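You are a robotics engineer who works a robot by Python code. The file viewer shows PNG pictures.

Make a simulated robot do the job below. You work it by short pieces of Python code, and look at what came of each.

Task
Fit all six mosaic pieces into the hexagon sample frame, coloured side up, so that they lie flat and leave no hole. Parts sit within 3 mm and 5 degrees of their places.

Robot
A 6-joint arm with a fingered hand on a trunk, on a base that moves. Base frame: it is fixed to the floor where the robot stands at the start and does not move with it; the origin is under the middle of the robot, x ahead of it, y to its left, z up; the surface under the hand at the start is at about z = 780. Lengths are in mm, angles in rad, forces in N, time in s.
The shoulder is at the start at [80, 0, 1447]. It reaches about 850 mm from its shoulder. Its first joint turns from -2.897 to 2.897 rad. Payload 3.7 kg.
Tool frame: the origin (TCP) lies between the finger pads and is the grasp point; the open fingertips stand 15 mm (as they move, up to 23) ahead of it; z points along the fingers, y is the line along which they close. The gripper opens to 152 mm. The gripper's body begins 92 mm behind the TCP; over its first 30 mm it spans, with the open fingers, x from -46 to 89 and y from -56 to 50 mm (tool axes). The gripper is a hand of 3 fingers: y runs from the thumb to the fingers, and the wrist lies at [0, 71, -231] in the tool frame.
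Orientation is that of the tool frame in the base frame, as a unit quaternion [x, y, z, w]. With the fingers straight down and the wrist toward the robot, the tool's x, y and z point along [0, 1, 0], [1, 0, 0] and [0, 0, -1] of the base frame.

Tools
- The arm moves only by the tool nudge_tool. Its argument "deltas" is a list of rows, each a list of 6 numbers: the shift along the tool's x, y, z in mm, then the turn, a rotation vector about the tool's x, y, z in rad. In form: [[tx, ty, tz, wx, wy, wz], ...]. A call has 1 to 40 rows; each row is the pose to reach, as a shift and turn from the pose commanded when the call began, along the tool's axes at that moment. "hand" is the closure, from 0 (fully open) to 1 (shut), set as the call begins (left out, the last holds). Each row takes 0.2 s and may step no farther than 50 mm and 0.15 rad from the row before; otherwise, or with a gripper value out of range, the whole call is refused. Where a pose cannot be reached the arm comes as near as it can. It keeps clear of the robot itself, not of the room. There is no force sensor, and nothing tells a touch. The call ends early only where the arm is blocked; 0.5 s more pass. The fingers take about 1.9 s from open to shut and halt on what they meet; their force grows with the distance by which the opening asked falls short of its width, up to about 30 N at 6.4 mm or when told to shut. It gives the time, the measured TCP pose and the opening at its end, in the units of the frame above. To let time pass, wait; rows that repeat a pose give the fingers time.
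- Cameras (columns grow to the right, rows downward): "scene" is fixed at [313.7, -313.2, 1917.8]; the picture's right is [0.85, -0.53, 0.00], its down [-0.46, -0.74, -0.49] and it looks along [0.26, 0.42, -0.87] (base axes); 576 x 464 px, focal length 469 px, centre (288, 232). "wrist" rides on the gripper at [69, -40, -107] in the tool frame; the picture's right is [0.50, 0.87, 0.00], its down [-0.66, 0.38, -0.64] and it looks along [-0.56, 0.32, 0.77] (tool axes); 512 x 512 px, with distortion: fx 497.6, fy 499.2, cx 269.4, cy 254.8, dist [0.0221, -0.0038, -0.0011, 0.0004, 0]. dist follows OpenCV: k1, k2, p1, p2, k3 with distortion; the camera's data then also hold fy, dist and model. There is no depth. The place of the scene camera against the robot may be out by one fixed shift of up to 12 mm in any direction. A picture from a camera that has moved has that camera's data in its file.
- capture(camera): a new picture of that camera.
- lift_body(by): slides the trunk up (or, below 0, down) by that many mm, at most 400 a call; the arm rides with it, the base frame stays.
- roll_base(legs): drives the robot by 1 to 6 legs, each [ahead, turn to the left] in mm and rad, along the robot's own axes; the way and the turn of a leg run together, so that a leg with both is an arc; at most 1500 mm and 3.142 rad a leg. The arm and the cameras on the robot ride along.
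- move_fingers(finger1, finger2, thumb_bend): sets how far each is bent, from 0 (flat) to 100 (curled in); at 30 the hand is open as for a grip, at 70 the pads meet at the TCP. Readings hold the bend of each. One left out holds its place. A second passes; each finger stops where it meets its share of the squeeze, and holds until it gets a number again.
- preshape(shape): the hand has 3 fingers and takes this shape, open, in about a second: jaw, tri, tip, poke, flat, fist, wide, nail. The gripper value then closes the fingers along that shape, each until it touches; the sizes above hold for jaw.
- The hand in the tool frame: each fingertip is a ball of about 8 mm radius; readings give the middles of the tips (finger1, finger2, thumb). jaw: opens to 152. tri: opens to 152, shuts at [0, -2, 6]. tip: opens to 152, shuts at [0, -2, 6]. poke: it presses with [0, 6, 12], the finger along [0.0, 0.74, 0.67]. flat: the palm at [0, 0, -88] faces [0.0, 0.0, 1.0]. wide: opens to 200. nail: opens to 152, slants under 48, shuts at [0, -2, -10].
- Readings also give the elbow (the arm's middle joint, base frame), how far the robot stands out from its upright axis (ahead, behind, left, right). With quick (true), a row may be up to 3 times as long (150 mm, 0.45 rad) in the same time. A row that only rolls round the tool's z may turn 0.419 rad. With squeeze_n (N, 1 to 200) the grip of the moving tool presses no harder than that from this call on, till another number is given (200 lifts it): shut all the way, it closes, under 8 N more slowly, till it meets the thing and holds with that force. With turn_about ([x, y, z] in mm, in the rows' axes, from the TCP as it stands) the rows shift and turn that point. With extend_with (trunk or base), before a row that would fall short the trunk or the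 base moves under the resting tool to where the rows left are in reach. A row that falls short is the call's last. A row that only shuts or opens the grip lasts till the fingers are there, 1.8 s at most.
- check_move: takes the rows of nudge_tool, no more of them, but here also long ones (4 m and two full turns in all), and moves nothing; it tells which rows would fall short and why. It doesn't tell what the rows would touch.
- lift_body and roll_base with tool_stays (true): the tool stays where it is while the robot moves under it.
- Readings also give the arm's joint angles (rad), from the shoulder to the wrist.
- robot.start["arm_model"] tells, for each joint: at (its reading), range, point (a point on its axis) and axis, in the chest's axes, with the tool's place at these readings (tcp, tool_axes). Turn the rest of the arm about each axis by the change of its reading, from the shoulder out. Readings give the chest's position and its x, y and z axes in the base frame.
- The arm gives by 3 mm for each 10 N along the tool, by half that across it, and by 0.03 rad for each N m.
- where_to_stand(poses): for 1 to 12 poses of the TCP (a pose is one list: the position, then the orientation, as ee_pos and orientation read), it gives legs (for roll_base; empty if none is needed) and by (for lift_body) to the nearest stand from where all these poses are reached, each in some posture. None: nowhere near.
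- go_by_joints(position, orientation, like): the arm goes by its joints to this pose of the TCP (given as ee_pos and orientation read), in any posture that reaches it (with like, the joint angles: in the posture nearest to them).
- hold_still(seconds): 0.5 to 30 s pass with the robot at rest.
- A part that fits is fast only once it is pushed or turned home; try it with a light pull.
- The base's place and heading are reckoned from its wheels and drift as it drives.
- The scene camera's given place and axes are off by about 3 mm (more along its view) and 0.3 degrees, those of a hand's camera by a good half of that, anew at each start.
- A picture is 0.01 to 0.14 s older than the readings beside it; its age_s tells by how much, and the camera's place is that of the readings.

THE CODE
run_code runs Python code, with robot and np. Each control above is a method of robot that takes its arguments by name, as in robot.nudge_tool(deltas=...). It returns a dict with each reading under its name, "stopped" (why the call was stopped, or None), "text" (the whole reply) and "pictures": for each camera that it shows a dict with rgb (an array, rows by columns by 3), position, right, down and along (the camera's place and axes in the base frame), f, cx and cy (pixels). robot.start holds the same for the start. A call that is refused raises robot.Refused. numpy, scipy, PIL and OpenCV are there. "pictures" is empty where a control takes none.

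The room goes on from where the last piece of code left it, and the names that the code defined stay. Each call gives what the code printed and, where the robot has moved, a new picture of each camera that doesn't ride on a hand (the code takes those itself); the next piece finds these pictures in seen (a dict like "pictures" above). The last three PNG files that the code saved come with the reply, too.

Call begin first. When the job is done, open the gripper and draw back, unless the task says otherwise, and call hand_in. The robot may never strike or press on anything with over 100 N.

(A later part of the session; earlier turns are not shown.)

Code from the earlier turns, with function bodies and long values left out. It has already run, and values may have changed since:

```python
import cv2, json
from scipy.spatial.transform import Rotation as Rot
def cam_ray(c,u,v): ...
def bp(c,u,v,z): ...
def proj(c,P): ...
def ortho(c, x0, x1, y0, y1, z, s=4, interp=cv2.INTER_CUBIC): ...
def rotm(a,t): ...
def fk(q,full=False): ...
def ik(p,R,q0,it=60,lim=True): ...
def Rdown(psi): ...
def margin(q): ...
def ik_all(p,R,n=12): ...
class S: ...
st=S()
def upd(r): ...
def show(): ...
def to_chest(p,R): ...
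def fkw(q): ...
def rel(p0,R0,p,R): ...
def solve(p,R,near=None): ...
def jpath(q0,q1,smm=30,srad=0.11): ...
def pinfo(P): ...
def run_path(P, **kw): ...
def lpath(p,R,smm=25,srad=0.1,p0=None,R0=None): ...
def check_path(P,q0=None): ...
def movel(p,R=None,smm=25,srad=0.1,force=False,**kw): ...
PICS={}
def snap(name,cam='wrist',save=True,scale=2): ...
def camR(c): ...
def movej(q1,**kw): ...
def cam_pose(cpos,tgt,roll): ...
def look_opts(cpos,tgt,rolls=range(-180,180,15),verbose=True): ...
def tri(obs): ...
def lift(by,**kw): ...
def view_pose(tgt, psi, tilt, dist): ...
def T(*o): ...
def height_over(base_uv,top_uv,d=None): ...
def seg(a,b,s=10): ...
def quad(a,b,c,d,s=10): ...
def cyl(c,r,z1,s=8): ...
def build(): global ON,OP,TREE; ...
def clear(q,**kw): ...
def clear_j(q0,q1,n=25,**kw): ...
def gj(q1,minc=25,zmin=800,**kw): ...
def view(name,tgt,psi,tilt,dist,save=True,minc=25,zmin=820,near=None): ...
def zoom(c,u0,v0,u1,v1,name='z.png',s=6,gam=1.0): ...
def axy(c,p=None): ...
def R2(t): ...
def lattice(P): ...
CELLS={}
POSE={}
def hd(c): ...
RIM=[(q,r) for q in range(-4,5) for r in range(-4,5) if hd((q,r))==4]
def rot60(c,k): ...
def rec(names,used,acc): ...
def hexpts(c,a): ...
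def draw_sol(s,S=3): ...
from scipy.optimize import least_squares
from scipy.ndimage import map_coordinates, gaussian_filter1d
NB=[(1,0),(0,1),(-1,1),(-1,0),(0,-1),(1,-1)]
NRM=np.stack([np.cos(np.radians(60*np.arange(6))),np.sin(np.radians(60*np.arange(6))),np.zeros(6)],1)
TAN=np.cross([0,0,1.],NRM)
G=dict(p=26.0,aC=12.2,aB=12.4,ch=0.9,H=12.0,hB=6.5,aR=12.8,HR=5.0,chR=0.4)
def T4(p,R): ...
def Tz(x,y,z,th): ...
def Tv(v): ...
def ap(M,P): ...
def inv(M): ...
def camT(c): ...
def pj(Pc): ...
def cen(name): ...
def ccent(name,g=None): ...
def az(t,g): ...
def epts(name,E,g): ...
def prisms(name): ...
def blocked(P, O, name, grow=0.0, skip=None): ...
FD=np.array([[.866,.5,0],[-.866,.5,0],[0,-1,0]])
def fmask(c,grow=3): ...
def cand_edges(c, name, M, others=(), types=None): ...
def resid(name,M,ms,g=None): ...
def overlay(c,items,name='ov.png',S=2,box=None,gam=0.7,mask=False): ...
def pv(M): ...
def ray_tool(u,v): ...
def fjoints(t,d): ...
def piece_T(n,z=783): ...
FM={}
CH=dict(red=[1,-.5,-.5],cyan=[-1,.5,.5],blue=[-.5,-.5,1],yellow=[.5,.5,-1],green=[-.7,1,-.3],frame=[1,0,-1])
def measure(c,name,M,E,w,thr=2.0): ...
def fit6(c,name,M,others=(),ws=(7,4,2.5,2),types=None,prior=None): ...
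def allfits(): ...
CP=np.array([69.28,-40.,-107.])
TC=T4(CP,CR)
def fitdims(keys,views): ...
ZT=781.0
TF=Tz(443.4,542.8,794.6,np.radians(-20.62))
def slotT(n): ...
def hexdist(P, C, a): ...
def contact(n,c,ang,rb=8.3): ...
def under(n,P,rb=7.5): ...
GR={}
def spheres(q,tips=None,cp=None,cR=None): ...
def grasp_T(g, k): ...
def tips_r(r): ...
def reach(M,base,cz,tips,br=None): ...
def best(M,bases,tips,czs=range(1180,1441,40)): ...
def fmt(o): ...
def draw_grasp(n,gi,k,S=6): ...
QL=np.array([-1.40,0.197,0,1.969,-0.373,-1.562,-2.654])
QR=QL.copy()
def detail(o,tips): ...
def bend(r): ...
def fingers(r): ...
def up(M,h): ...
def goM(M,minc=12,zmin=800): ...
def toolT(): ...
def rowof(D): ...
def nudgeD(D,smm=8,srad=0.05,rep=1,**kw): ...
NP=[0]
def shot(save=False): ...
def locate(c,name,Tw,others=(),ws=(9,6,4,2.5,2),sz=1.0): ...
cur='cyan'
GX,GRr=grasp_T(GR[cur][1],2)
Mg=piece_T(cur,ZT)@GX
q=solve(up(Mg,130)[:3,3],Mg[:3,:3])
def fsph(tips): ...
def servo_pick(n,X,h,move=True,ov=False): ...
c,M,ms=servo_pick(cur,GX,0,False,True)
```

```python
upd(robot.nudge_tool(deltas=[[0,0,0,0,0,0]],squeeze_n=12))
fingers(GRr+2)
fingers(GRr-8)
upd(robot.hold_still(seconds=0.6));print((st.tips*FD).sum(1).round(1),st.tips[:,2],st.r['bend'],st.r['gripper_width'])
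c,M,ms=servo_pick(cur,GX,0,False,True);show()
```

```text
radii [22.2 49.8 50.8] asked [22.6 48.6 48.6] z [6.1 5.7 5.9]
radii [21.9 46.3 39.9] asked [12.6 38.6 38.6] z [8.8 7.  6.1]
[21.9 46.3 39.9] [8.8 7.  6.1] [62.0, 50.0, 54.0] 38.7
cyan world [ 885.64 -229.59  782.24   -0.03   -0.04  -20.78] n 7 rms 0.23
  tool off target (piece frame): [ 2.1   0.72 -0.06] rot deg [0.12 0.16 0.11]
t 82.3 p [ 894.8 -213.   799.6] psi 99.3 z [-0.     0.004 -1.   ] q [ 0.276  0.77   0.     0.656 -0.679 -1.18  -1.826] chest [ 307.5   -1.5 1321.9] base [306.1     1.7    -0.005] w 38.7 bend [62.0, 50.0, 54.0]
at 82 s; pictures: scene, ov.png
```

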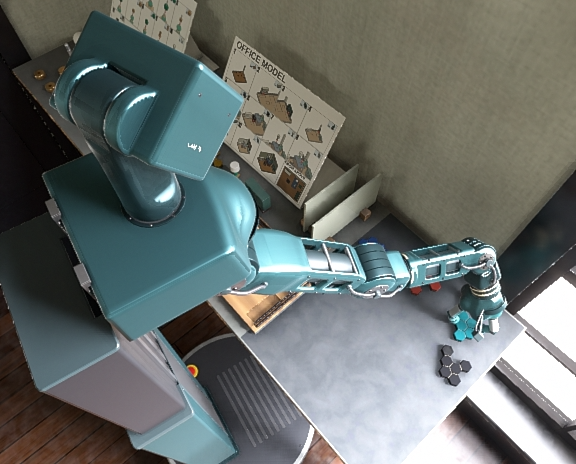

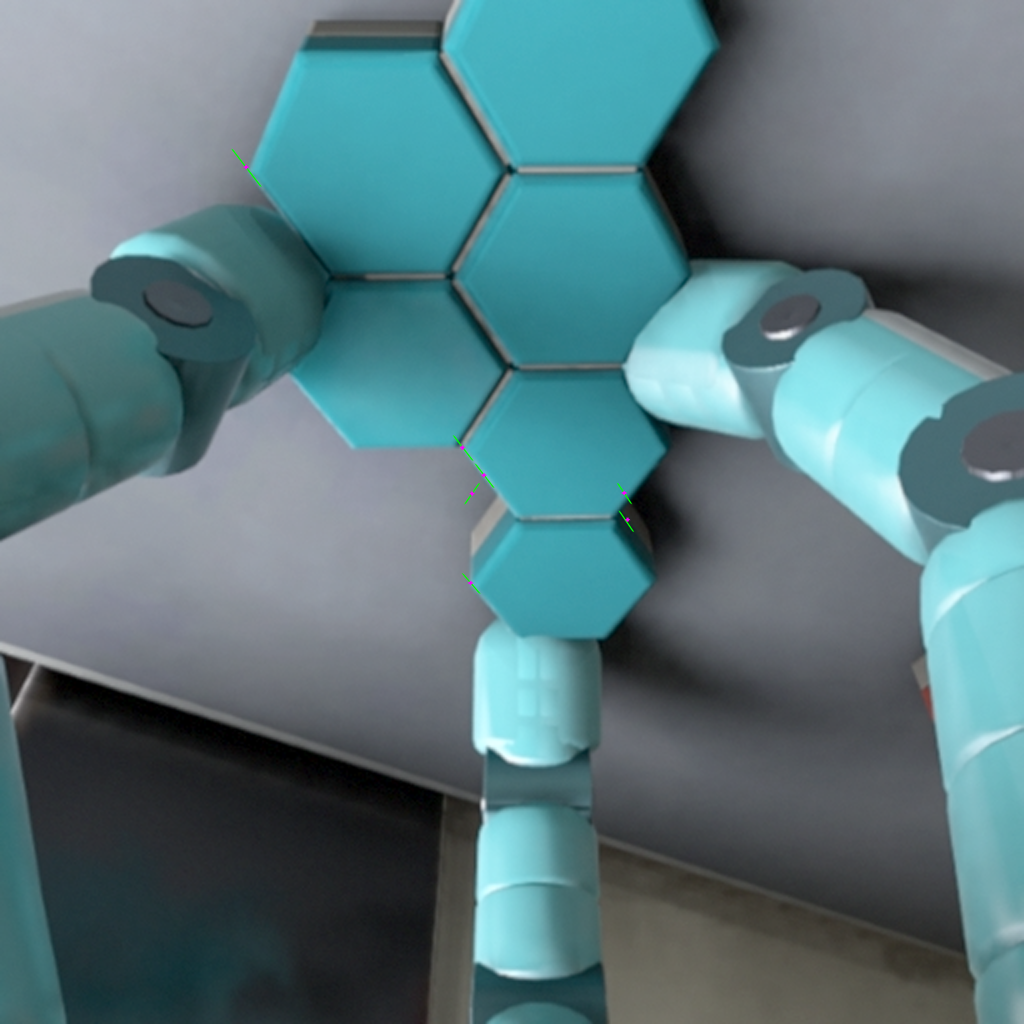

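```python
G['hG']=12.3
_az=az
def az(t,g): return (g['p']/2,g['hG']) if t=='gs' else _az(t,g)
def cand_edges(c,name,M,others=(),types=None):
    O=inv(M)[:3,3];cs=RIM if name=='frame' else CELLS[name];C=ccent(name);E=[]
    for i,cc in enumerate(cs):
        for j in range(6):
            inner=(cc[0]+NB[j][0],cc[1]+NB[j][1]) in cs
            v=O-(C[i]+NRM[j]*12.5);sl=(v@NRM[j])/(v[2]-8)
            if name=='frame':
                ts=(['rs'] if j<3 else []) if inner else (['ro'] if sl<0.0 else (['rb'] if sl>0.35 else []))
            else:
                ts=(['gs'] if j<3 and abs(sl)<1.05 else []) if inner else (['ti'] if sl<-1 else ['to'] if sl<-0.03 else ['mid','bot'] if sl>0.25 else [])
            for t in ts:
                if types is None or t in types:
                    for s in (-2.8,2.8): E.append((i,j,t,s))
    if not E: return E
    P=epts(name,E,G);j=np.array([e[1] for e in E]);i=np.array([e[0] for e in E]);ok=np.ones(len(E),bool)
    if 'fm' not in c: c['fm']=fmask(c,2)
    seam=np.array([e[2] in('rs','gs') for e in E])
    for ds in (-2.5,2.5):
        Q=P+TAN[j]*ds
        ok&=seam|~blocked(Q+NRM[j]*0.3+[0,0,0.5],O,name,0.1,skip=i)
        for n2,M2 in others:
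            X=inv(M2)@M;ok&=~blocked(ap(X,Q+[0,0,0.3]),inv(M2)[:3,3],n2,0.25)
        Pc=ap(M,Q);uv=pj(Pc);ins=(uv.min(1)>5)&(uv.max(1)<506)&(Pc[:,2]>20)&(np.abs(Pc[:,:2]).max(1)<0.7*Pc[:,2]);ok&=ins
        ui=np.clip(np.nan_to_num(uv),0,511).astype(int);ok&=c['fm'][ui[:,1],ui[:,0]]==0
    return [e for e,o in zip(E,ok) if o]
def measure(c,name,M,E,w,thr=2.0):
    if not E: return [],np.zeros((0,2)),np.zeros((0,2)),np.zeros(0)
    if 'fl' not in c: c['fl']=c['rgb'].astype(np.float32)
    P=epts(name,E,G);j=np.array([e[1] for e in E])
    ds=np.linspace(-2.4,2.4,9);uv=pj(ap(M,P[:,None]+TAN[j][:,None]*ds[None,:,None]))
    t=uv[:,-1]-uv[:,0];t/=np.linalg.norm(t,axis=1)[:,None];n=-np.stack([t[:,1],-t[:,0]],1)
    o=np.arange(-w-5,w+5.01,0.25);S=uv[:,:,None,:]+n[:,None,None,:]*o[None,None,:,None]
    pr=np.stack([map_coordinates(c['fl'][...,k],[S[...,1],S[...,0]],order=1,mode='nearest').mean(1) for k in range(3)],-1)
    D=lambda a:gaussian_filter1d(a,2.5,axis=1,order=1)*4
    D2=lambda a,s:gaussian_filter1d(a-a.mean(1,keepdims=True),s,axis=1,order=2)*16
    g1=np.linalg.norm(D(pr),axis=2);gl=D(pr.mean(2))
    g2=D2(pr.sum(2),3.5)
    if name!='black':
        ch=pr@np.array(CH[name]);gc=-D(ch);gn=-D(ch/(pr.mean(2)+12))*40;gg=D2(ch/(pr.mean(2)+12),6)*100
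    else: gg=-D2(pr.mean(2),6)*2
    out=[];Q=[];N=[];W=[]
    for k,e in enumerate(E):
        ty=e[2]
        if ty=='rs': s=g2[k]
        elif ty=='gs': s=gg[k]
        elif ty=='bot': s=g1[k]
        elif name=='black': s=gl[k] if ty=='mid' else g1[k]
        elif ty=='mid': s=gn[k]
        else: s=gc[k]
        idx=[m for m in range(1,len(o)-1) if abs(o[m])<=w and s[m]>=s[m-1] and s[m]>s[m+1] and s[m]>thr]
        if not idx: continue
        m=max(idx,key=lambda m:s[m]*np.exp(-0.5*(o[m]/w)**2))
        d=o[m]+0.25*0.5*(s[m-1]-s[m+1])/(s[m-1]-2*s[m]+s[m+1])
        out.append(e);Q.append(uv[k,4]+n[k]*d);N.append(n[k]);W.append(min(1,s[m]/(3*thr))*{'bot':0.4,'rb':0.6,'mid':0.6,'gs':0.7}.get(ty,1))
    return out,np.array(Q).reshape(-1,2),np.array(N).reshape(-1,2),np.array(W)
def fit6(c,name,M,others=(),ws=(7,4,2.5,2),types=None,prior=None,M0=None):
    M0=M if M0 is None else M0
    for w in ws:
        ty=types
        if w>3 and name!='frame': ty=[t for t in ('to','ti','mid','gs') if types is None or t in types]
        ms=measure(c,name,M,cand_edges(c,name,M,others,ty),w)
        def f(v):
            r=resid(name,M@Tv(v),ms)
            if prior is not None:
                D=inv(M0)@M@Tv(v);r=np.r_[r,np.r_[D[:3,3],Rot.from_matrix(D[:3,:3]).as_rotvec()]/prior*0.4]
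            return r
        def loss(z):
            rho=np.stack([2*(np.sqrt(1+z)-1),(1+z)**-.5,-.5*(1+z)**-1.5])
            if prior is not None: rho[0,-6:]=z[-6:];rho[1,-6:]=1;rho[2,-6:]=0
            return rho
        s=least_squares(f,np.zeros(6),loss=loss,f_scale=0.3*max(1,w/3),x_scale=[1,1,1,.01,.01,.01]);M=M@Tv(s.x)
    r=resid(name,M,ms);return M,ms,np.sqrt(np.mean(r**2)) if len(r) else 9
def coarse(c,name,M,rad=12,dth=10):
    # template search of the top faces in the plane of the piece's top
    s=2;half=60+rad;ax=(np.arange(2*half*s)+.5)/s-half;X,Y=np.meshgrid(ax,ax)
    Pc=ap(M,np.stack([X,Y,np.full_like(X,G['H']-0.5)],-1));uv=pj(Pc).astype(np.float32)
    if 'fm' not in c: c['fm']=fmask(c,2)
    im=cv2.remap(c['rgb'].astype(np.float32),uv[...,0],uv[...,1],cv2.INTER_LINEAR)
    val=cv2.remap((1-c['fm']).astype(np.float32),uv[...,0],uv[...,1],cv2.INTER_NEAREST)*(Pc[...,2]>20)
    if name=='black':
        L=im.mean(2);f=-np.clip((L-cv2.medianBlur(np.clip(L,0,255).astype(np.uint8),9))/10,0,2)-np.clip(np.abs(cv2.Laplacian(cv2.GaussianBlur(L,(0,0),1),cv2.CV_32F))/3,0,1);f=f-f[val>0].mean()
    else:
        ch=im@np.array(CH[name],np.float32)/(im.mean(2)+12);f=np.clip(ch/np.percentile(ch[val>0],97),0,1)-0.55
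    f=(f*val).astype(np.float32);b=None
    for th in np.radians(np.arange(-dth,dth+.1,1.)):
        t=np.zeros((120*s,120*s),np.float32);C=ccent(name)[:,:2]
        for a,v in ((14.2,-1.5),(11.6,1)):
            for cc in C: cv2.fillConvexPoly(t,(((hexpts(cc,a)@R2(th).T+60)*s-.5)*16).round().astype(np.int32),v,cv2.LINE_8,4)
        r=cv2.matchTemplate(f,t,cv2.TM_CCORR);_,mx,_,loc=cv2.minMaxLoc(r)
        if b is None or mx>b[0]: b=(mx,loc[0]/s-rad,loc[1]/s-rad,th)
    return M@Tz(b[1],b[2],0,b[3])
def locate(c,name,Tw,others=(),ws=(6,4,2.5,2),sz=1.0,rad=12,st_=.004,q=False):
    M0=inv(camT(c))@Tw
    M=coarse(c,name,M0,rad) if name!='frame' and rad else M0
    M,ms,rms=fit6(c,name,M,others,ws=ws,prior=np.array([8,8,sz,st_,st_,.15]))
    if not q: print(name,'world',pv(camT(c)@M),'n',len(ms[0]),'rms %.2f'%rms)
    return M,ms
for c in PICS.values(): c.pop('fm',None)
VV=[]
for v in ('p1','p2','p3','p4','p6'):
    FM[v,'cyan']=locate(PICS[v],'cyan',Tz(887,-229.6,ZT,np.radians(-20.7)));VV.append((v,'cyan','cyan'))
for v,nm in (('k2','black'),('k3','black'),('k2','cyan'),('k3','cyan'),('w2','red'),('w2','blue'),('y1','yellow')):
    FM[v,nm]=locate(PICS[v],nm,piece_T(nm,ZT));VV.append((v,nm,nm))
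fitdims(['aC','H','hB','aB','ch','hG'],VV);fitdims(['aC','H','hB','hG'],VV)
c=PICS['p7'];M,ms=locate(c,'cyan',Tz(887,-229.6,ZT,np.radians(-20.7)),st_=.02);overlay(c,[('cyan',M,ms)],mask=True);print(pv(inv(M)@inv(TC)),pv(GX))
```

```text
cyan world [ 887.56 -229.74  780.61    0.01    0.1   -20.63] n 34 rms 0.10
cyan world [ 887.58 -229.74  780.58    0.      0.1   -20.63] n 34 rms 0.10
cyan world [ 886.59 -228.77  781.31    0.02    0.14  -20.67] n 39 rms 0.14
cyan world [ 887.28 -229.64  780.59    0.02    0.1   -20.64] n 39 rms 0.12
cyan world [ 887.46 -229.48  781.54   -0.03    0.03  -20.64] n 42 rms 0.21
black world [ 789.53 -290.45  780.66   -0.05    0.17  -16.96] n 54 rms 0.28
black world [ 789.14 -288.38  780.74   -0.12    0.13  -17.08] n 60 rms 0.23
cyan world [ 887.96 -231.87  780.24    0.12    0.15  -20.74] n 31 rms 0.13
cyan world [ 882.04 -230.55  780.63   -0.      0.02  -20.68] n 19 rms 0.30
red world [875.21 -74.14 781.05   0.04   0.09 -20.56] n 62 rms 0.20
blue world [821.02  65.28 780.29  -0.06   0.14 -20.44] n 57 rms 0.18
yellow world [595.63 584.9  781.25  -0.01   0.05 -17.54] n 53 rms 0.11
{'aC': (np.float64(12.38), np.float64(0.04)), 'H': (np.float64(13.48), np.float64(0.39)), 'hB': (np.float64(6.29), np.float64(0.27)), 'aB': (np.float64(12.71), np.float64(0.13)), 'ch': (np.float64(1.28), np.float64(0.35)), 'hG': (np.float64(11.79), np.float64(0.28))}
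{'aC': (np.float64(12.36), np.float64(0.03)), 'H': (np.float64(13.54), np.float64(0.13)), 'hB': (np.float64(6.63), np.float64(0.13)), 'hG': (np.float64(12.19), np.float64(0.13))}
cyan world [ 887.31 -225.42  782.37   -0.87    1.37  -21.07] n 33 rms 0.15
[   4.49   14.72   16.98   -1.45    1.14 -149.58] [   2.17   18.76   17.      0.      0.   -150.  ]
at 82 s; pictures: ov.png
```

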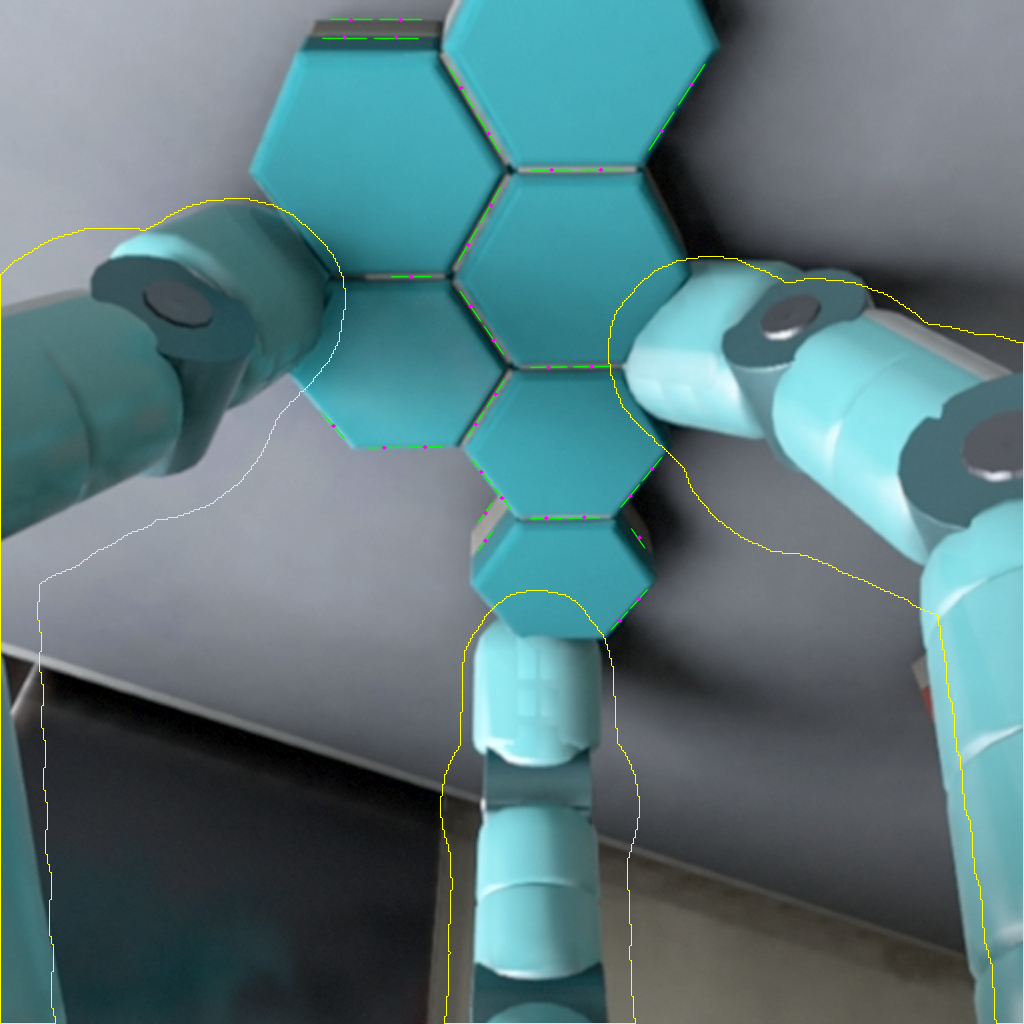

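```python
G.update(aC=12.35,aB=12.55,H=13.6,hB=6.6,hG=12.2)
MH=M.copy()   # held piece in the camera frame
def dW(dx=0,dy=0,dz=0,**kw):
    return nudgeD(T4(st.R.T@np.array([dx,dy,dz],float),np.eye(3)),**kw)
def inhand(c,n,M0,rad=0,q=False):
    M=coarse(c,n,M0,rad,8) if rad else M0
    M,ms,rms=fit6(c,n,M,ws=(5,3,2,2),prior=np.array([3,3,3,.05,.05,.05]))
    if not q: print('tool in piece',pv(inv(M)@inv(TC)),'n',len(ms[0]),'rms %.2f'%rms,'radii',(st.tips*FD).sum(1).round(1),st.tips[:,2])
    return M,ms
dW(dz=8,smm=3);c=shot();MH,ms=inhand(c,cur,MH,4)
dW(dz=32);c=shot();MH,ms=inhand(c,cur,MH,4)
upd(robot.hold_still(seconds=3));c=shot();MH,ms=inhand(c,cur,MH);overlay(c,[(cur,MH,ms)]);show()
```

```text
tool in piece [   5.19   14.05   17.39   -2.79    1.68 -149.69] n 33 rms 0.11 radii [21.9 46.3 39.7] [8.8 7.  5.7]
tool in piece [   5.16   13.96   17.6    -3.05    1.72 -149.66] n 33 rms 0.14 radii [21.9 46.3 39.7] [8.8 7.  5.7]
tool in piece [   5.16   13.96   17.6    -3.07    1.72 -149.65] n 33 rms 0.14 radii [21.9 46.3 39.7] [8.8 7.  5.7]
t 87.8 p [ 893.8 -212.2  837.6] psi 99.3 z [ 0.002  0.002 -1.   ] q [ 0.276  0.724  0.     0.901 -0.639 -1.337 -1.953] chest [ 307.9   -1.5 1321.9] base [306.1     1.7    -0.005] w 38.6 bend [62.0, 50.0, 54.0]
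at 88 s; pictures: scene, ov.png
```

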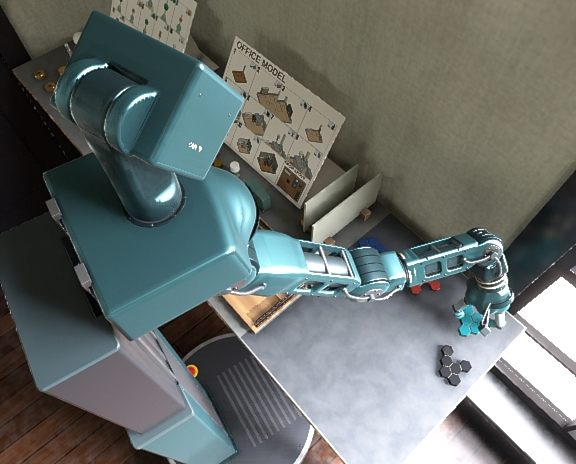

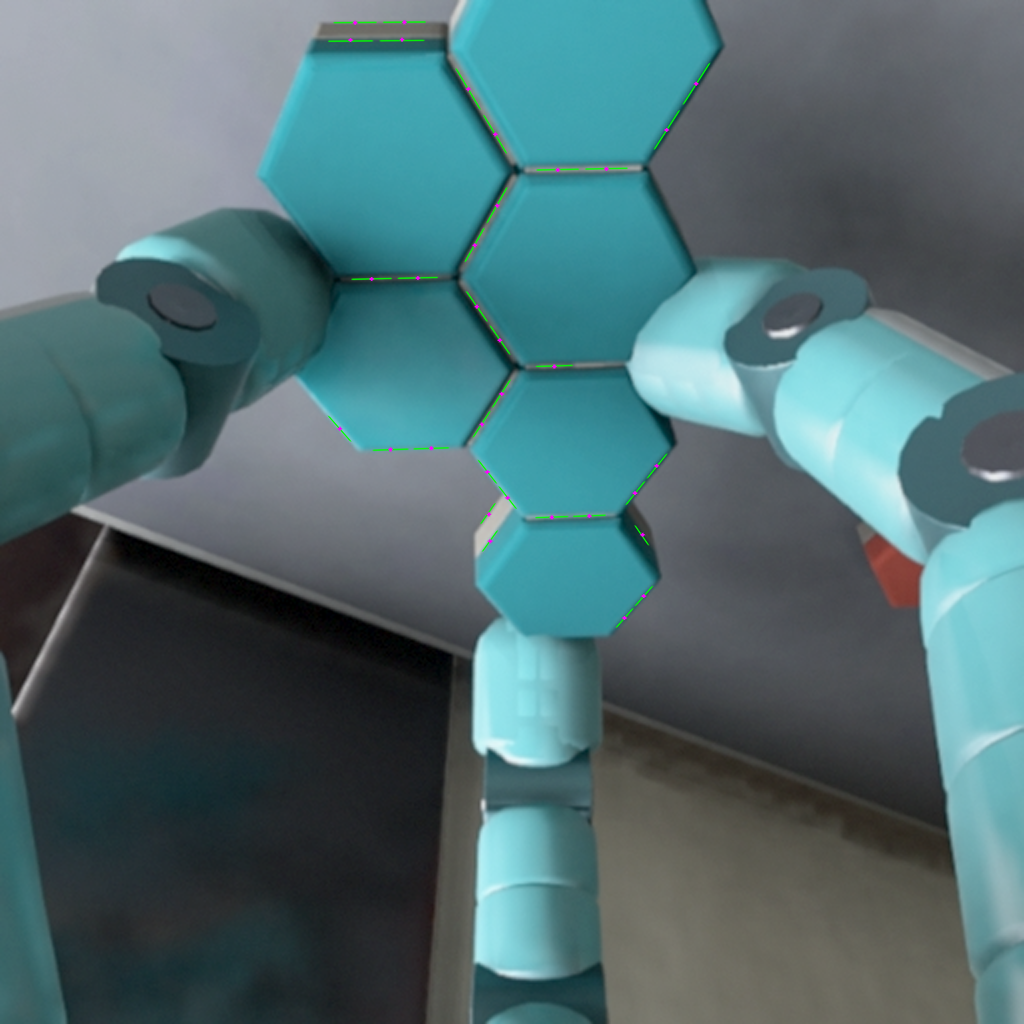

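```python
def trunk_to(z): 
    d=z-st.cp[2]
    if abs(d)>3: lift(d)
def tool_for(n,MH,h=0,T=None):
    return up((TF if T is None else T)@slotT(n),h)@inv(MH)@inv(TC)
print('tips in piece',ap(inv(MH)@inv(TC),st.tips).round(1))
trunk_to(1470);gj(QR,15);gj(QL,45)
c=shot();MH,ms=inhand(c,cur,MH)
Mt=tool_for(cur,MH);o=best(Mt,[st.base],st.tips,range(1180,1441,20));print(fmt(o))
for cz in (1250,1300,1330):
    print([fmt(reach(up(Mt,h),st.base,cz,st.tips)) for h in (0,50)])
```

```text
tips in piece [[-17.2  14.3  10. ]
 [ 28.1  54.2  10.6]
 [ 24.7 -20.2   9.8]]
clear (np.float64(18.3), 'finger', np.str_('backwall')) zmin 968.2
clear (np.float64(88.5), 'tip', np.str_('wall2')) zmin 1010.2
tool in piece [   5.75   13.75   17.67   -3.5     1.64 -149.65] n 32 rms 0.19 radii [21.9 46.3 39.7] [8.8 7.  5.7]
rp  137 m 0.59 el 0.90 cl  77 cz 1180 base [306.1, 1.7, -0.0]
['rp  137 m 0.61 el 0.65 cl  77 cz 1250 base [306.1, 1.7, -0.0]', 'rp  137 m 0.64 el 0.85 cl 112 cz 1250 base [306.1, 1.7, -0.0]']
['-', 'rp  137 m 0.61 el 0.65 cl 112 cz 1300 base [306.1, 1.7, -0.0]']
['-', 'rp  137 m 0.36 el 0.39 cl 112 cz 1330 base [306.1, 1.7, -0.0]']
at 98 s; pictures: scene
```

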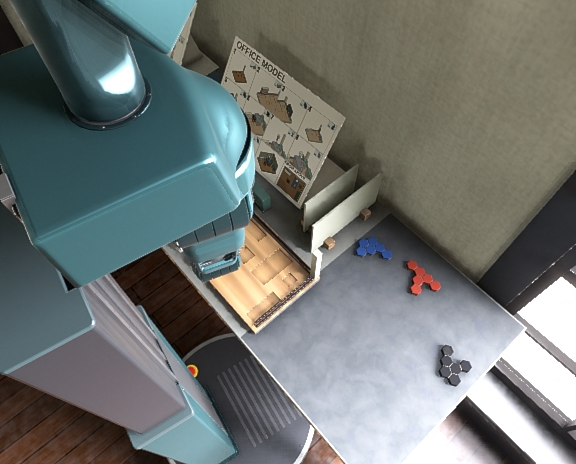

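```python
def hover(M,cz,minc=25):
    o=reach(M,st.base,cz,st.tips);assert o is not None
    print(fmt(o),detail(o,st.tips))
    gj(o['q'],minc);trunk_to(cz)
hover(up(Mt,45),1235);show()
c=shot();MH,ms=inhand(c,cur,MH)
MF,msf=locate(c,'frame',TF,[(cur,MH)],ws=(9,6,4,2.5,2))
overlay(c,[(cur,MH,ms),('frame',MF,msf)]);print('piece in slot',pv(inv(slotT(cur))@inv(MF)@MH))
```

```text
rp  137 m 0.61 el 0.88 cl 108 cz 1235 base [306.1, 1.7, -0.0] upper:white 175 fore:white 188 wrist:shade 124 palm:gchair 108 cam:minilamp 139 finger:gchair 76 tip:gchair 79
clear (np.float64(164.5), 'tip', np.str_('chair')) zmin 1009.4
t 103.6 p [464.8 589.5 858.6] psi -140.4 z [-0.023 -0.064 -0.998] q [-1.524  0.953  0.     0.84  -0.485 -1.37  -2.334] chest [ 306.8   -1.1 1238.1] base [306.1     1.7    -0.005] w 38.4 bend [61.0, 50.0, 54.0]
tool in piece [   5.85   13.78   17.69   -3.79    1.91 -149.73] n 32 rms 0.16 radii [21.9 46.3 38.2] [8.8 7.  5.9]
frame world [442.44 542.34 794.6   -0.21  -0.38 -20.53] n 42 rms 0.25
piece in slot [ 1.14 -1.5  45.58 -0.06 -0.3   0.2 ]
at 104 s; pictures: scene, ov.png
```

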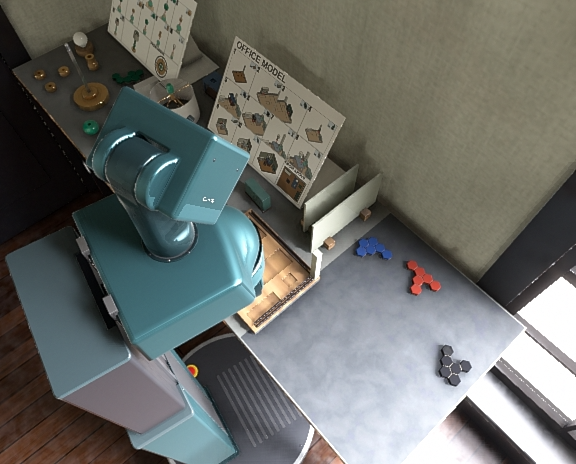

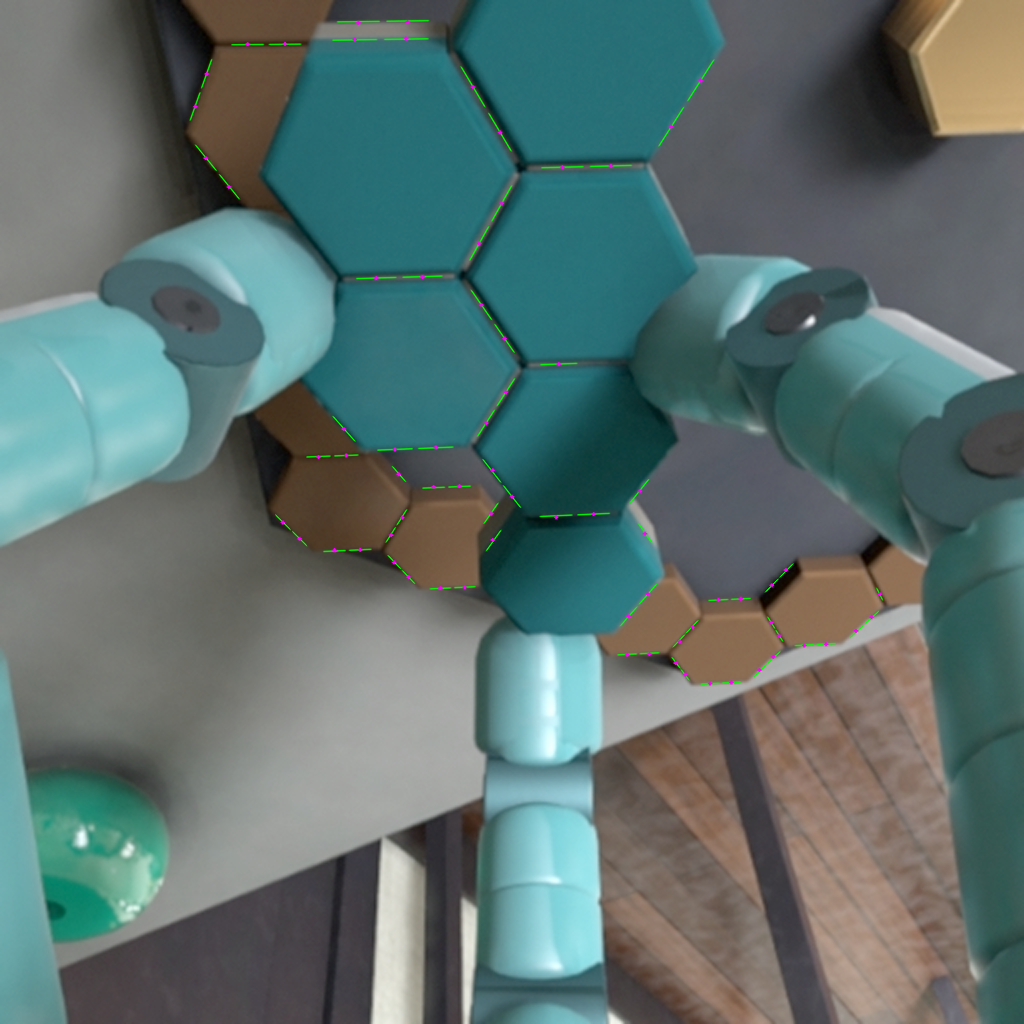

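```python
PLACED={}  # name -> pose in the frame
def see(n,ov=None,ws=(6,4,2.5,2)):
    global MH,MF,TF
    c=shot();MH,ms=inhand(c,n,MH,q=True)
    M0=inv(camT(c))@TF
    oth=[(n,MH)]+[(k,M0@P) for k,P in PLACED.items()]
    MF,msf=locate(c,'frame',TF,oth,ws=ws,q=True)
    E=inv(slotT(n))@inv(MF)@MH;W=inv(MF)@MH
    print('err frame-axes',(W[:3,3]-slotT(n)[:3,3]).round(2),'tilt,yaw',pv(E)[3:],'| n',len(ms[0]),len(msf[0]),'rms %.2f'%np.sqrt(np.mean(resid('frame',MF,msf)**2)),'frame',pv(camT(c)@MF)[[0,1,2,5]],'hand',pv(inv(MH)@inv(TC)))
    if ov: overlay(c,[(n,MH,ms),('frame',MF,msf)],ov)
    return c,E
def place_to(n,h,off=(0,0),smm=6,dyaw=0):
    goal=MF@Tz(off[0],off[1],h,0)@slotT(n)@Tz(0,0,0,dyaw)   # piece goal in the present camera frame
    nudgeD(TC@goal@inv(MH)@inv(TC),smm=smm)
def inward(n,d): 
    v=-slotT(n)[:2,3];return v/np.linalg.norm(v)*d
off=inward(cur,0.3);print(off)
see(cur)
for h in (16,9,9): place_to(cur,h,off);see(cur,'ov.png')
```

```text
[-0.094 -0.285]
err frame-axes [ 0.74  1.73 45.58] tilt,yaw [-0.04 -0.32  0.19] | n 32 42 rms 0.26 frame [442.43 542.34 794.59 -20.53] hand [   5.84   13.77   17.7    -3.77    1.89 -149.72]
err frame-axes [ 0.8   0.08 16.24] tilt,yaw [-0.06  0.31  0.02] | n 32 48 rms 0.42 frame [442.33 542.91 794.87 -20.52] hand [   5.87   13.81   17.59   -3.93    1.95 -149.7 ]
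err frame-axes [-0.75 -0.03  9.47] tilt,yaw [-0.07  0.28  0.06] | n 32 50 rms 0.31 frame [442.16 542.14 795.09 -20.6 ] hand [   5.87   13.81   17.58   -3.9     1.95 -149.71]
err frame-axes [ 0.28 -0.66  8.43] tilt,yaw [-0.01 -0.49  0.05] | n 32 51 rms 0.31 frame [442.46 541.79 793.97 -20.59] hand [   5.86   13.8    17.62   -3.88    1.91 -149.7 ]
at 107 s; pictures: scene, ov.png
```

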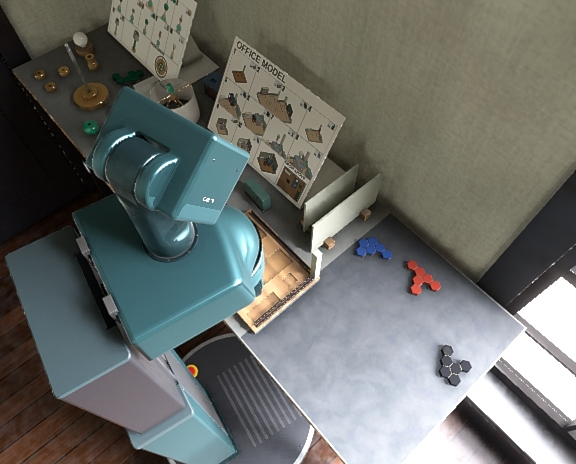

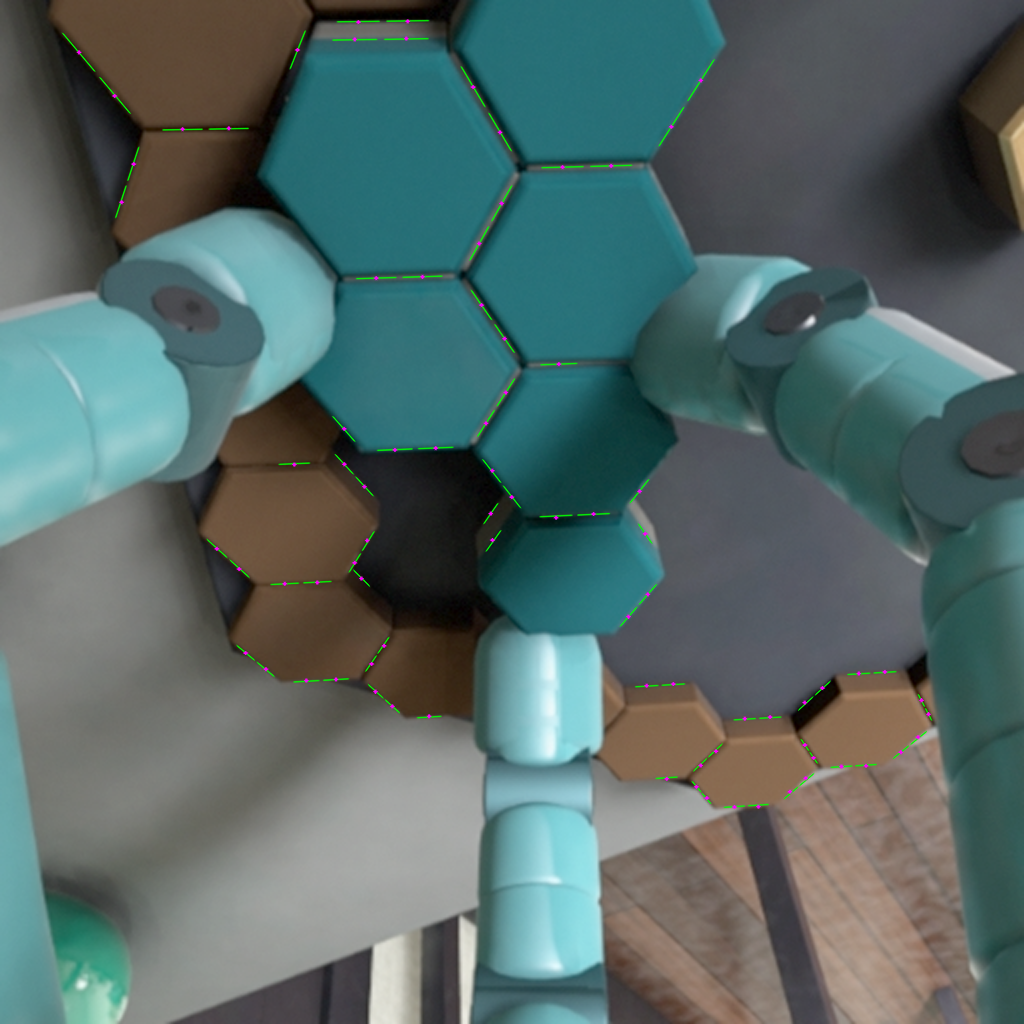

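```python
see(cur)
for i in range(3):
    upd(robot.nudge_tool(deltas=[[0,0,0,0,0,0]]));see(cur)
print('small moves')
for d in ([0.3,0,0],[0.3,0,0],[-0.3,0,0],[-0.3,0,0],[0,0,0.5],[0,0,-0.5]):
    nudgeD(T4((TC@MF)[:3,:3]@np.array(d,float),np.eye(3)));print(d,end=' ');see(cur)
```

```text
err frame-axes [ 0.3  -0.65  8.44] tilt,yaw [-0.   -0.49  0.05] | n 32 51 rms 0.31 frame [442.44 541.79 793.96 -20.59] hand [   5.86   13.8    17.61   -3.87    1.91 -149.7 ]
err frame-axes [ 0.3  -0.63  8.53] tilt,yaw [-0.01 -0.51  0.05] | n 32 51 rms 0.30 frame [442.41 541.79 793.98 -20.59] hand [   5.86   13.8    17.62   -3.87    1.9  -149.7 ]
err frame-axes [ 0.31 -0.56  8.56] tilt,yaw [-0.02 -0.47  0.05] | n 32 51 rms 0.30 frame [442.49 541.75 793.92 -20.58] hand [   5.87   13.79   17.64   -3.89    1.92 -149.71]
err frame-axes [ 0.3  -0.6   8.56] tilt,yaw [-0.02 -0.5   0.03] | n 32 51 rms 0.30 frame [442.42 541.8  793.94 -20.59] hand [   5.85   13.8    17.61   -3.89    1.89 -149.69]
small moves
[0.3, 0, 0] err frame-axes [ 0.3  -0.65  8.52] tilt,yaw [-0.   -0.49  0.02] | n 32 51 rms 0.31 frame [442.53 541.82 793.97 -20.58] hand [   5.85   13.8    17.62   -3.89    1.9  -149.7 ]
[0.3, 0, 0] err frame-axes [ 0.33 -0.62  8.48] tilt,yaw [-0.02 -0.48  0.02] | n 32 52 rms 0.29 frame [442.51 541.81 793.94 -20.58] hand [   5.86   13.81   17.6    -3.89    1.92 -149.69]
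[-0.3, 0, 0] err frame-axes [ 0.31 -0.6   8.41] tilt,yaw [-0.03 -0.52  0.05] | n 32 52 rms 0.30 frame [442.51 541.78 794.08 -20.59] hand [   5.86   13.8    17.62   -3.88    1.91 -149.71]
[-0.3, 0, 0] err frame-axes [-0.75 -0.13  8.15] tilt,yaw [ 0.01 -0.44  0.  ] | n 32 51 rms 0.29 frame [443.63 542.44 794.5  -20.52] hand [   5.86   13.79   17.63   -3.88    1.9  -149.7 ]
[0, 0, 0.5] err frame-axes [-0.11 -1.24  8.41] tilt,yaw [-0.04 -0.53  0.04] | n 32 50 rms 0.30 frame [442.33 542.42 794.72 -20.5 ] hand [   5.86   13.79   17.63   -3.9     1.89 -149.7 ]
[0, 0, -0.5] err frame-axes [-0.1  -1.13  8.41] tilt,yaw [-0.03 -0.55  0.03] | n 32 51 rms 0.32 frame [442.27 542.43 794.73 -20.51] hand [   5.85   13.8    17.62   -3.89    1.88 -149.69]
at 110 s; pictures: scene
```

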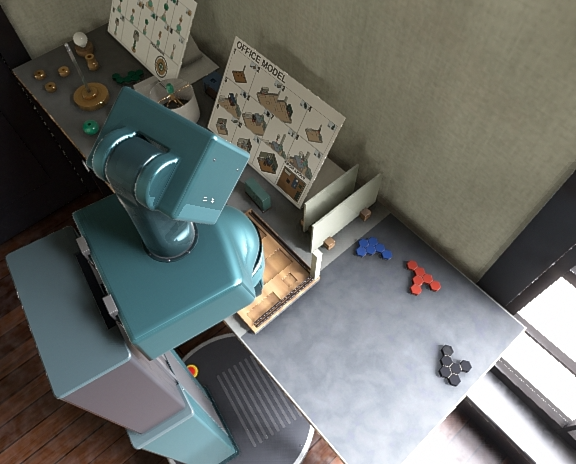

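```python
def laterr(n,off=(0,0),dyaw=0):
    W=inv(MF)@MH;goal=Tz(off[0],off[1],0,0)@slotT(n)@Tz(0,0,0,dyaw);C=ccent(n)
    A=ap(W,C);d=A-ap(goal,C);return np.linalg.norm(d[:,:2],axis=1).max(),A[:,2].min(),A[:,2].max()
rsx=np.random.RandomState(1)
def see(n,ov=None,ws=(6,4,2.5,2),q=False):
    global MH,MF,TF
    c=shot();MH,ms=inhand(c,n,MH,q=True)
    M0=inv(camT(c))@TF
    oth=[(n,MH)]+[(k,M0@P) for k,P in PLACED.items()]
    MF,msf=locate(c,'frame',TF,oth,ws=ws,q=True)
    E=inv(slotT(n))@inv(MF)@MH;W=inv(MF)@MH
    if not q: print('err',(W[:3,3]-slotT(n)[:3,3]).round(2),'tilt,yaw',pv(E)[3:],'| n',len(ms[0]),len(msf[0]),'rms %.2f'%np.sqrt(np.mean(resid('frame',MF,msf)**2)),'frame',pv(camT(c)@MF)[[0,1,2,5]],'hand',pv(inv(MH)@inv(TC)))
    if ov: overlay(c,[(n,MH,ms),('frame',MF,msf)],ov)
    return c,E
def align(n,h,off=(0,0),tol=0.25,tz=0.7,tries=30,dyaw=0):
    for i in range(tries):
        see(n,q=True);e,z0,z1=laterr(n,off,dyaw)
        print('%.2f/%.1f/%.1f'%(e,z0,z1-z0),end='  ')
        if e<tol and z1-z0<tz and abs(z0-h)<2: print('aligned');return True
        goal=Tz(off[0],off[1],h+(rsx.uniform(-.8,.8) if i>1 else 0),0)@slotT(n)@Tz(0,0,0,dyaw)
        v=rowof(inv(MH)@MF@goal);v*=1.0 if e>1.5 or abs(z0-h)>2 else 0.5
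        nudgeD(TC@MH@Tv(v)@inv(MH)@inv(TC),smm=6)
    print('NOT aligned');return False
off=inward(cur,0.15)
align(cur,9.5,off);see(cur)
lift(-1.5);see(cur);lift(-1);see(cur)
```

```text
1.05/8.2/0.6  0.42/8.1/0.1  0.10/8.9/0.1  aligned
err [ 0.01 -0.24  8.99] tilt,yaw [-0.02 -0.06  0.01] | n 32 50 rms 0.31 frame [442.89 542.07 794.67 -20.5 ] hand [   5.86   13.79   17.63   -3.88    1.89 -149.71]
err [0.   0.16 7.14] tilt,yaw [-0.06 -0.17  0.09] | n 32 52 rms 0.42 frame [442.68 541.59 794.84 -20.59] hand [   5.86   13.8    17.62   -3.89    1.91 -149.7 ]
err [-0.06  0.03  6.9 ] tilt,yaw [ 0.03 -0.13  0.03] | n 32 51 rms 0.30 frame [442.8  541.73 794.62 -20.55] hand [   5.86   13.81   17.61   -3.85    1.89 -149.7 ]
at 113 s; pictures: scene
```

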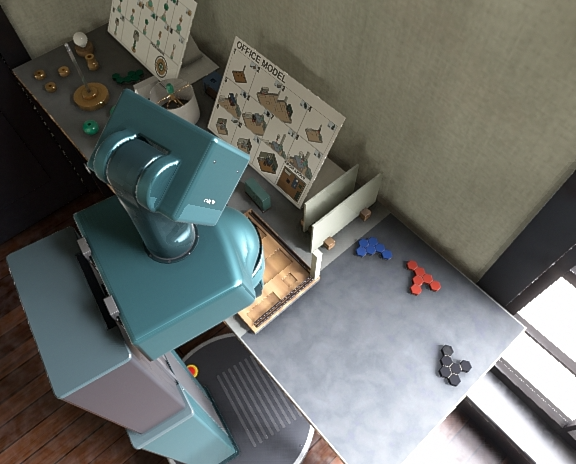

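```python
lift(-2.5);see(cur);print(st.tips.tolist())
lift(-1.5);see(cur,'ov.png');print(st.tips.tolist())
print('tips in frame',ap(inv(MF)@inv(TC),st.tips).round(1))
```

```text
err [-0.21 -0.3   5.29] tilt,yaw [-0.31  0.19 -0.03] | n 31 55 rms 0.31 frame [442.72 541.99 794.16 -20.54] hand [   5.98   13.66   17.57   -4.1     2.07 -149.65]
[[19.4, 10.0, 8.6], [-40.3, 22.8, 7.0], [0.1, -38.2, 5.9]]
err [-0.14  0.02  5.11] tilt,yaw [-0.74  0.58  0.14] | n 31 58 rms 0.35 frame [442.09 542.96 794.69 -20.51] hand [   6.23   13.52   17.54   -4.36    2.31 -149.87]
[[19.4, 10.0, 8.6], [-40.3, 22.8, 7.0], [0.1, -38.2, 5.9]]
tips in frame [[ 14.2  32.   15.4]
 [-43.9  50.6  15.3]
 [ 21.5  83.5  14.5]]
at 114 s; pictures: scene, ov.png
```

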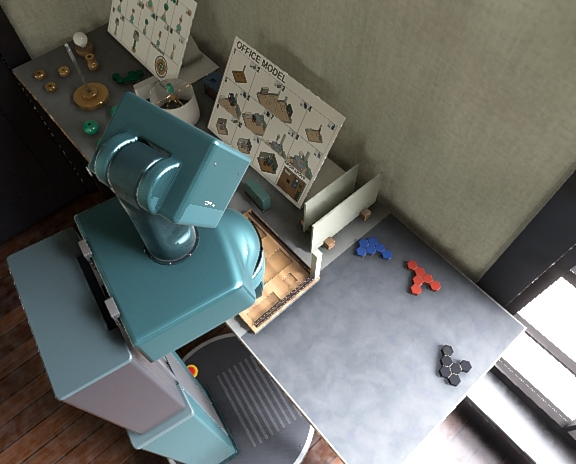

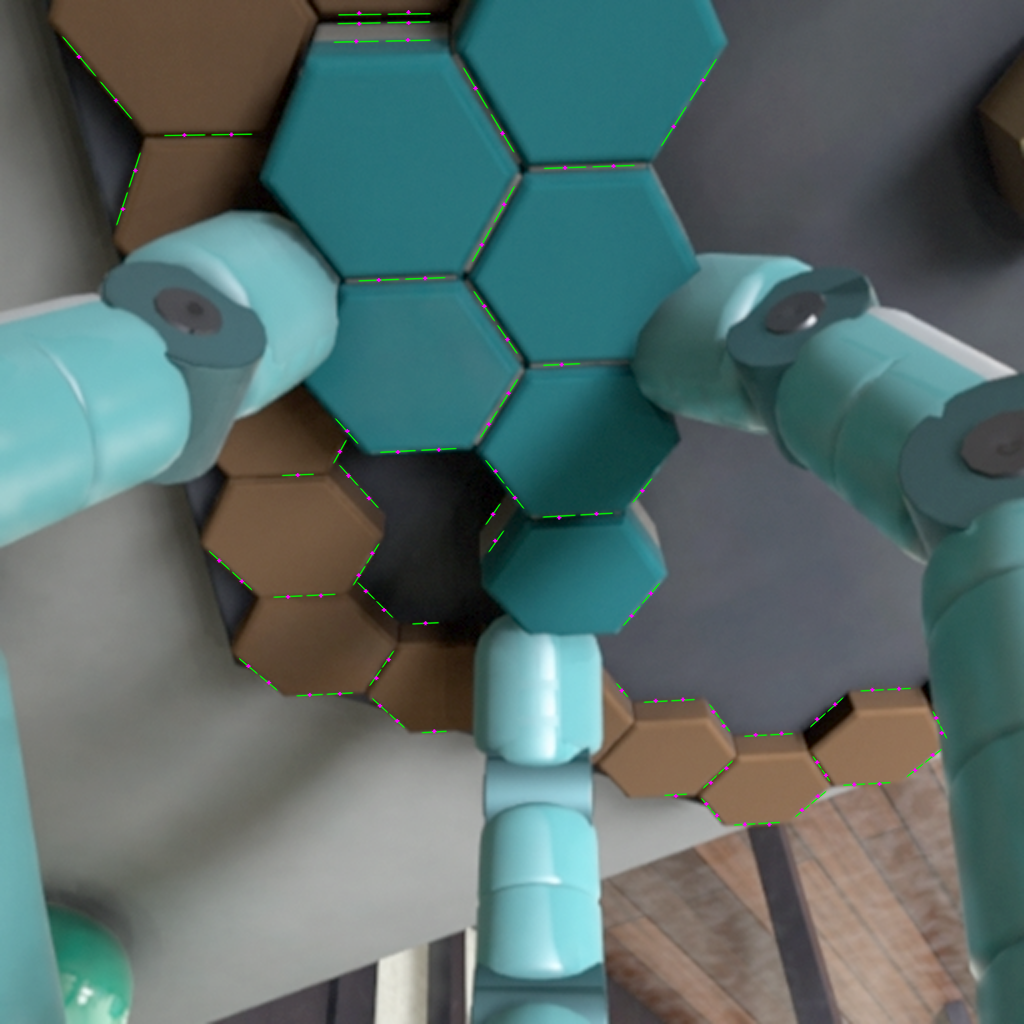

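```python
lift(1.5);see(cur)
for v,r in ((745,84),(641,54.3),(611,46.9),(515,25.2)):
    d=ray_tool(539,v);d/=np.linalg.norm(d);t=FD[1]*r+[0,0,6];w=t-CP;e=w-(w@d)*d;print(r,'tangent distance',np.linalg.norm(e).round(2),'dir',(-e/np.linalg.norm(e)).round(2))
# side outline of the thumb and finger 1 (h61, p4)
for nm,(u,v),t in (('thumb',(340,258),FD[2]*25.4),('thumb',(433,345),FD[2]*25.4),('thumb',(405,280),FD[2]*25.4),('f1',(647,345),FD[0]*25.4),('f1',(680,272),FD[0]*25.4),('f1',(720,255),FD[0]*25.4)):
    d=ray_tool(u,v);d/=np.linalg.norm(d);w=t+[0,0,6]-CP;e=w-(w@d)*d;print(nm,np.linalg.norm(e).round(2),(-e/np.linalg.norm(e)).round(2))
zoom(PICS['h61'],90,110,430,350,'z.png',4,0.7)
```

```text
err [-0.29 -0.04  5.28] tilt,yaw [-0.51  0.4   0.17] | n 31 55 rms 0.33 frame [442.14 542.94 794.68 -20.49] hand [   6.09   13.74   17.59   -4.22    2.16 -149.9 ]
84 tangent distance 7.54 dir [ 0.52 -0.3   0.8 ]
54.3 tangent distance 7.42 dir [ 0.59 -0.33  0.74]
46.9 tangent distance 7.45 dir [ 0.61 -0.34  0.72]
25.2 tangent distance 7.11 dir [ 0.66 -0.38  0.65]
thumb 11.65 [ 0.63 -0.68  0.37]
thumb 8.17 [0.48 0.87 0.11]
thumb 9.74 [0.89 0.05 0.45]
f1 7.87 [-0.52 -0.85  0.11]
f1 10.24 [ 0.51 -0.73  0.46]
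f1 11.59 [ 0.83 -0.38  0.42]
at 115 s; pictures: scene, z.png
```

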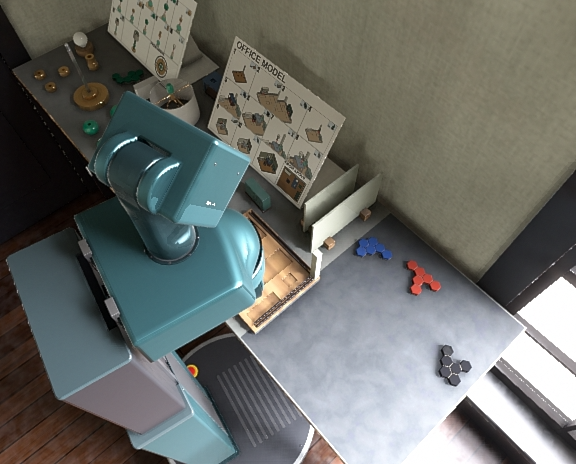

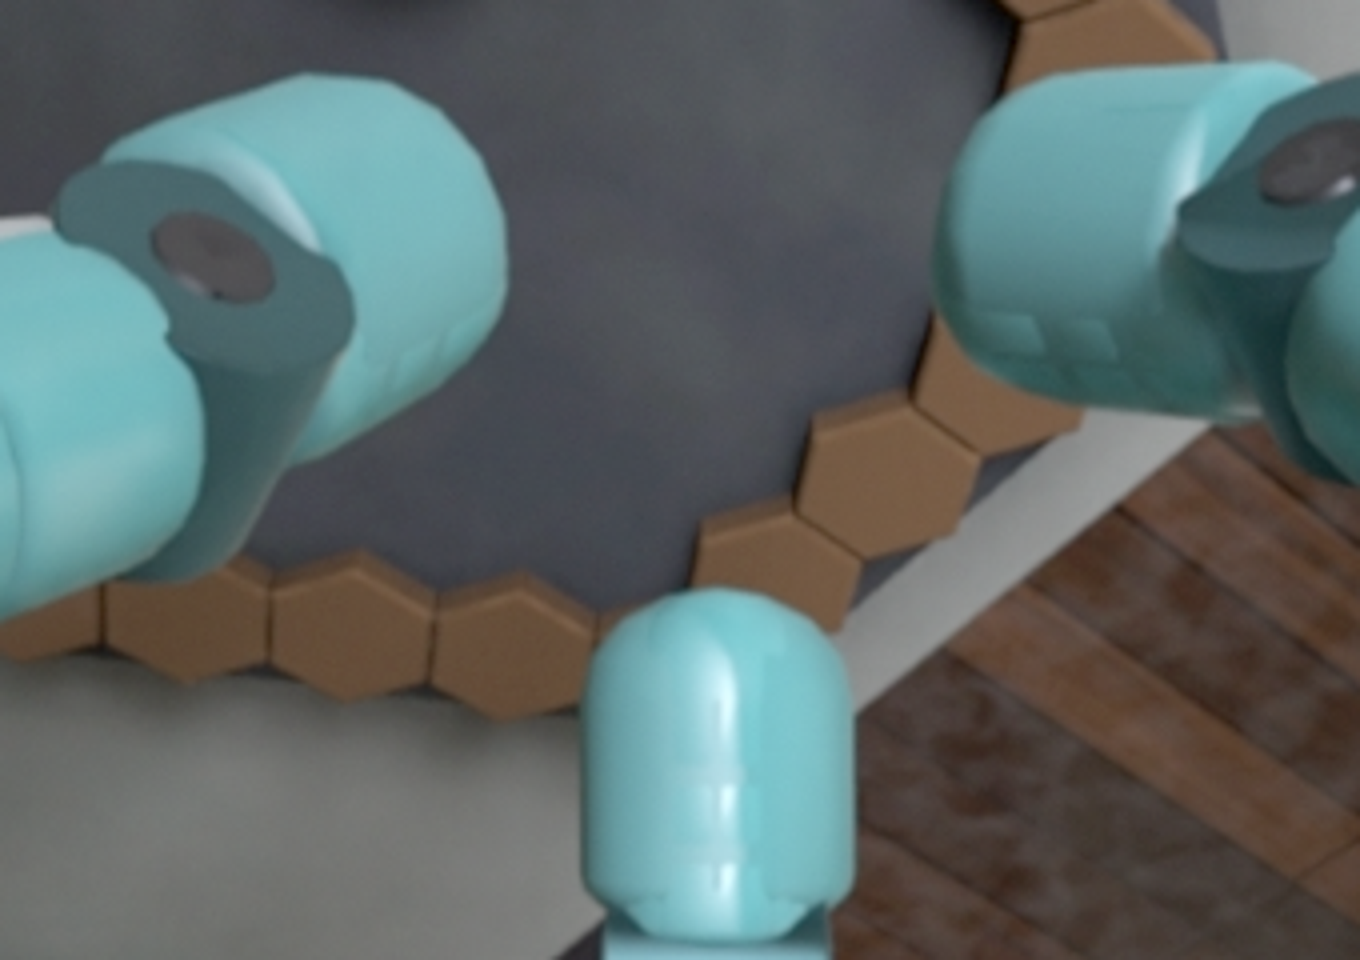

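```python
lift(2.5)
align(cur,8,off);see(cur)
e,z0,z1=laterr(cur,off);lift(-(z0-5.2));see(cur)
e,z0,z1=laterr(cur,off);print(e,z0,z1)
```

```text
0.55/6.2/0.4  0.91/7.0/0.4  0.98/7.4/0.1  0.98/7.6/0.2  0.59/8.3/0.1  0.64/7.4/0.1  0.74/8.3/0.4  0.30/6.5/0.3  0.60/7.8/0.1  0.67/7.9/0.0  0.35/7.4/0.1  0.48/7.3/0.1  0.41/7.2/0.2  0.46/7.4/0.2  0.89/8.4/0.5  0.32/7.9/0.1  0.32/7.9/0.2  0.29/8.0/0.2  0.29/8.1/0.2  0.12/8.4/0.4  aligned
err [-0.08 -0.23  8.64] tilt,yaw [0.23 0.18 0.03] | n 32 50 rms 0.32 frame [443.63 542.3  795.56 -20.62] hand [   6.06   13.92   17.69   -4.43    2.03 -149.9 ]
err [-0.33  0.04  5.81] tilt,yaw [0.25 0.19 0.04] | n 32 53 rms 0.29 frame [442.33 541.58 794.58 -20.49] hand [   6.06   13.91   17.71   -4.4     2.02 -149.91]
0.3523035321373468 5.604855214768691 6.003860436066072
at 126 s; pictures: scene
```

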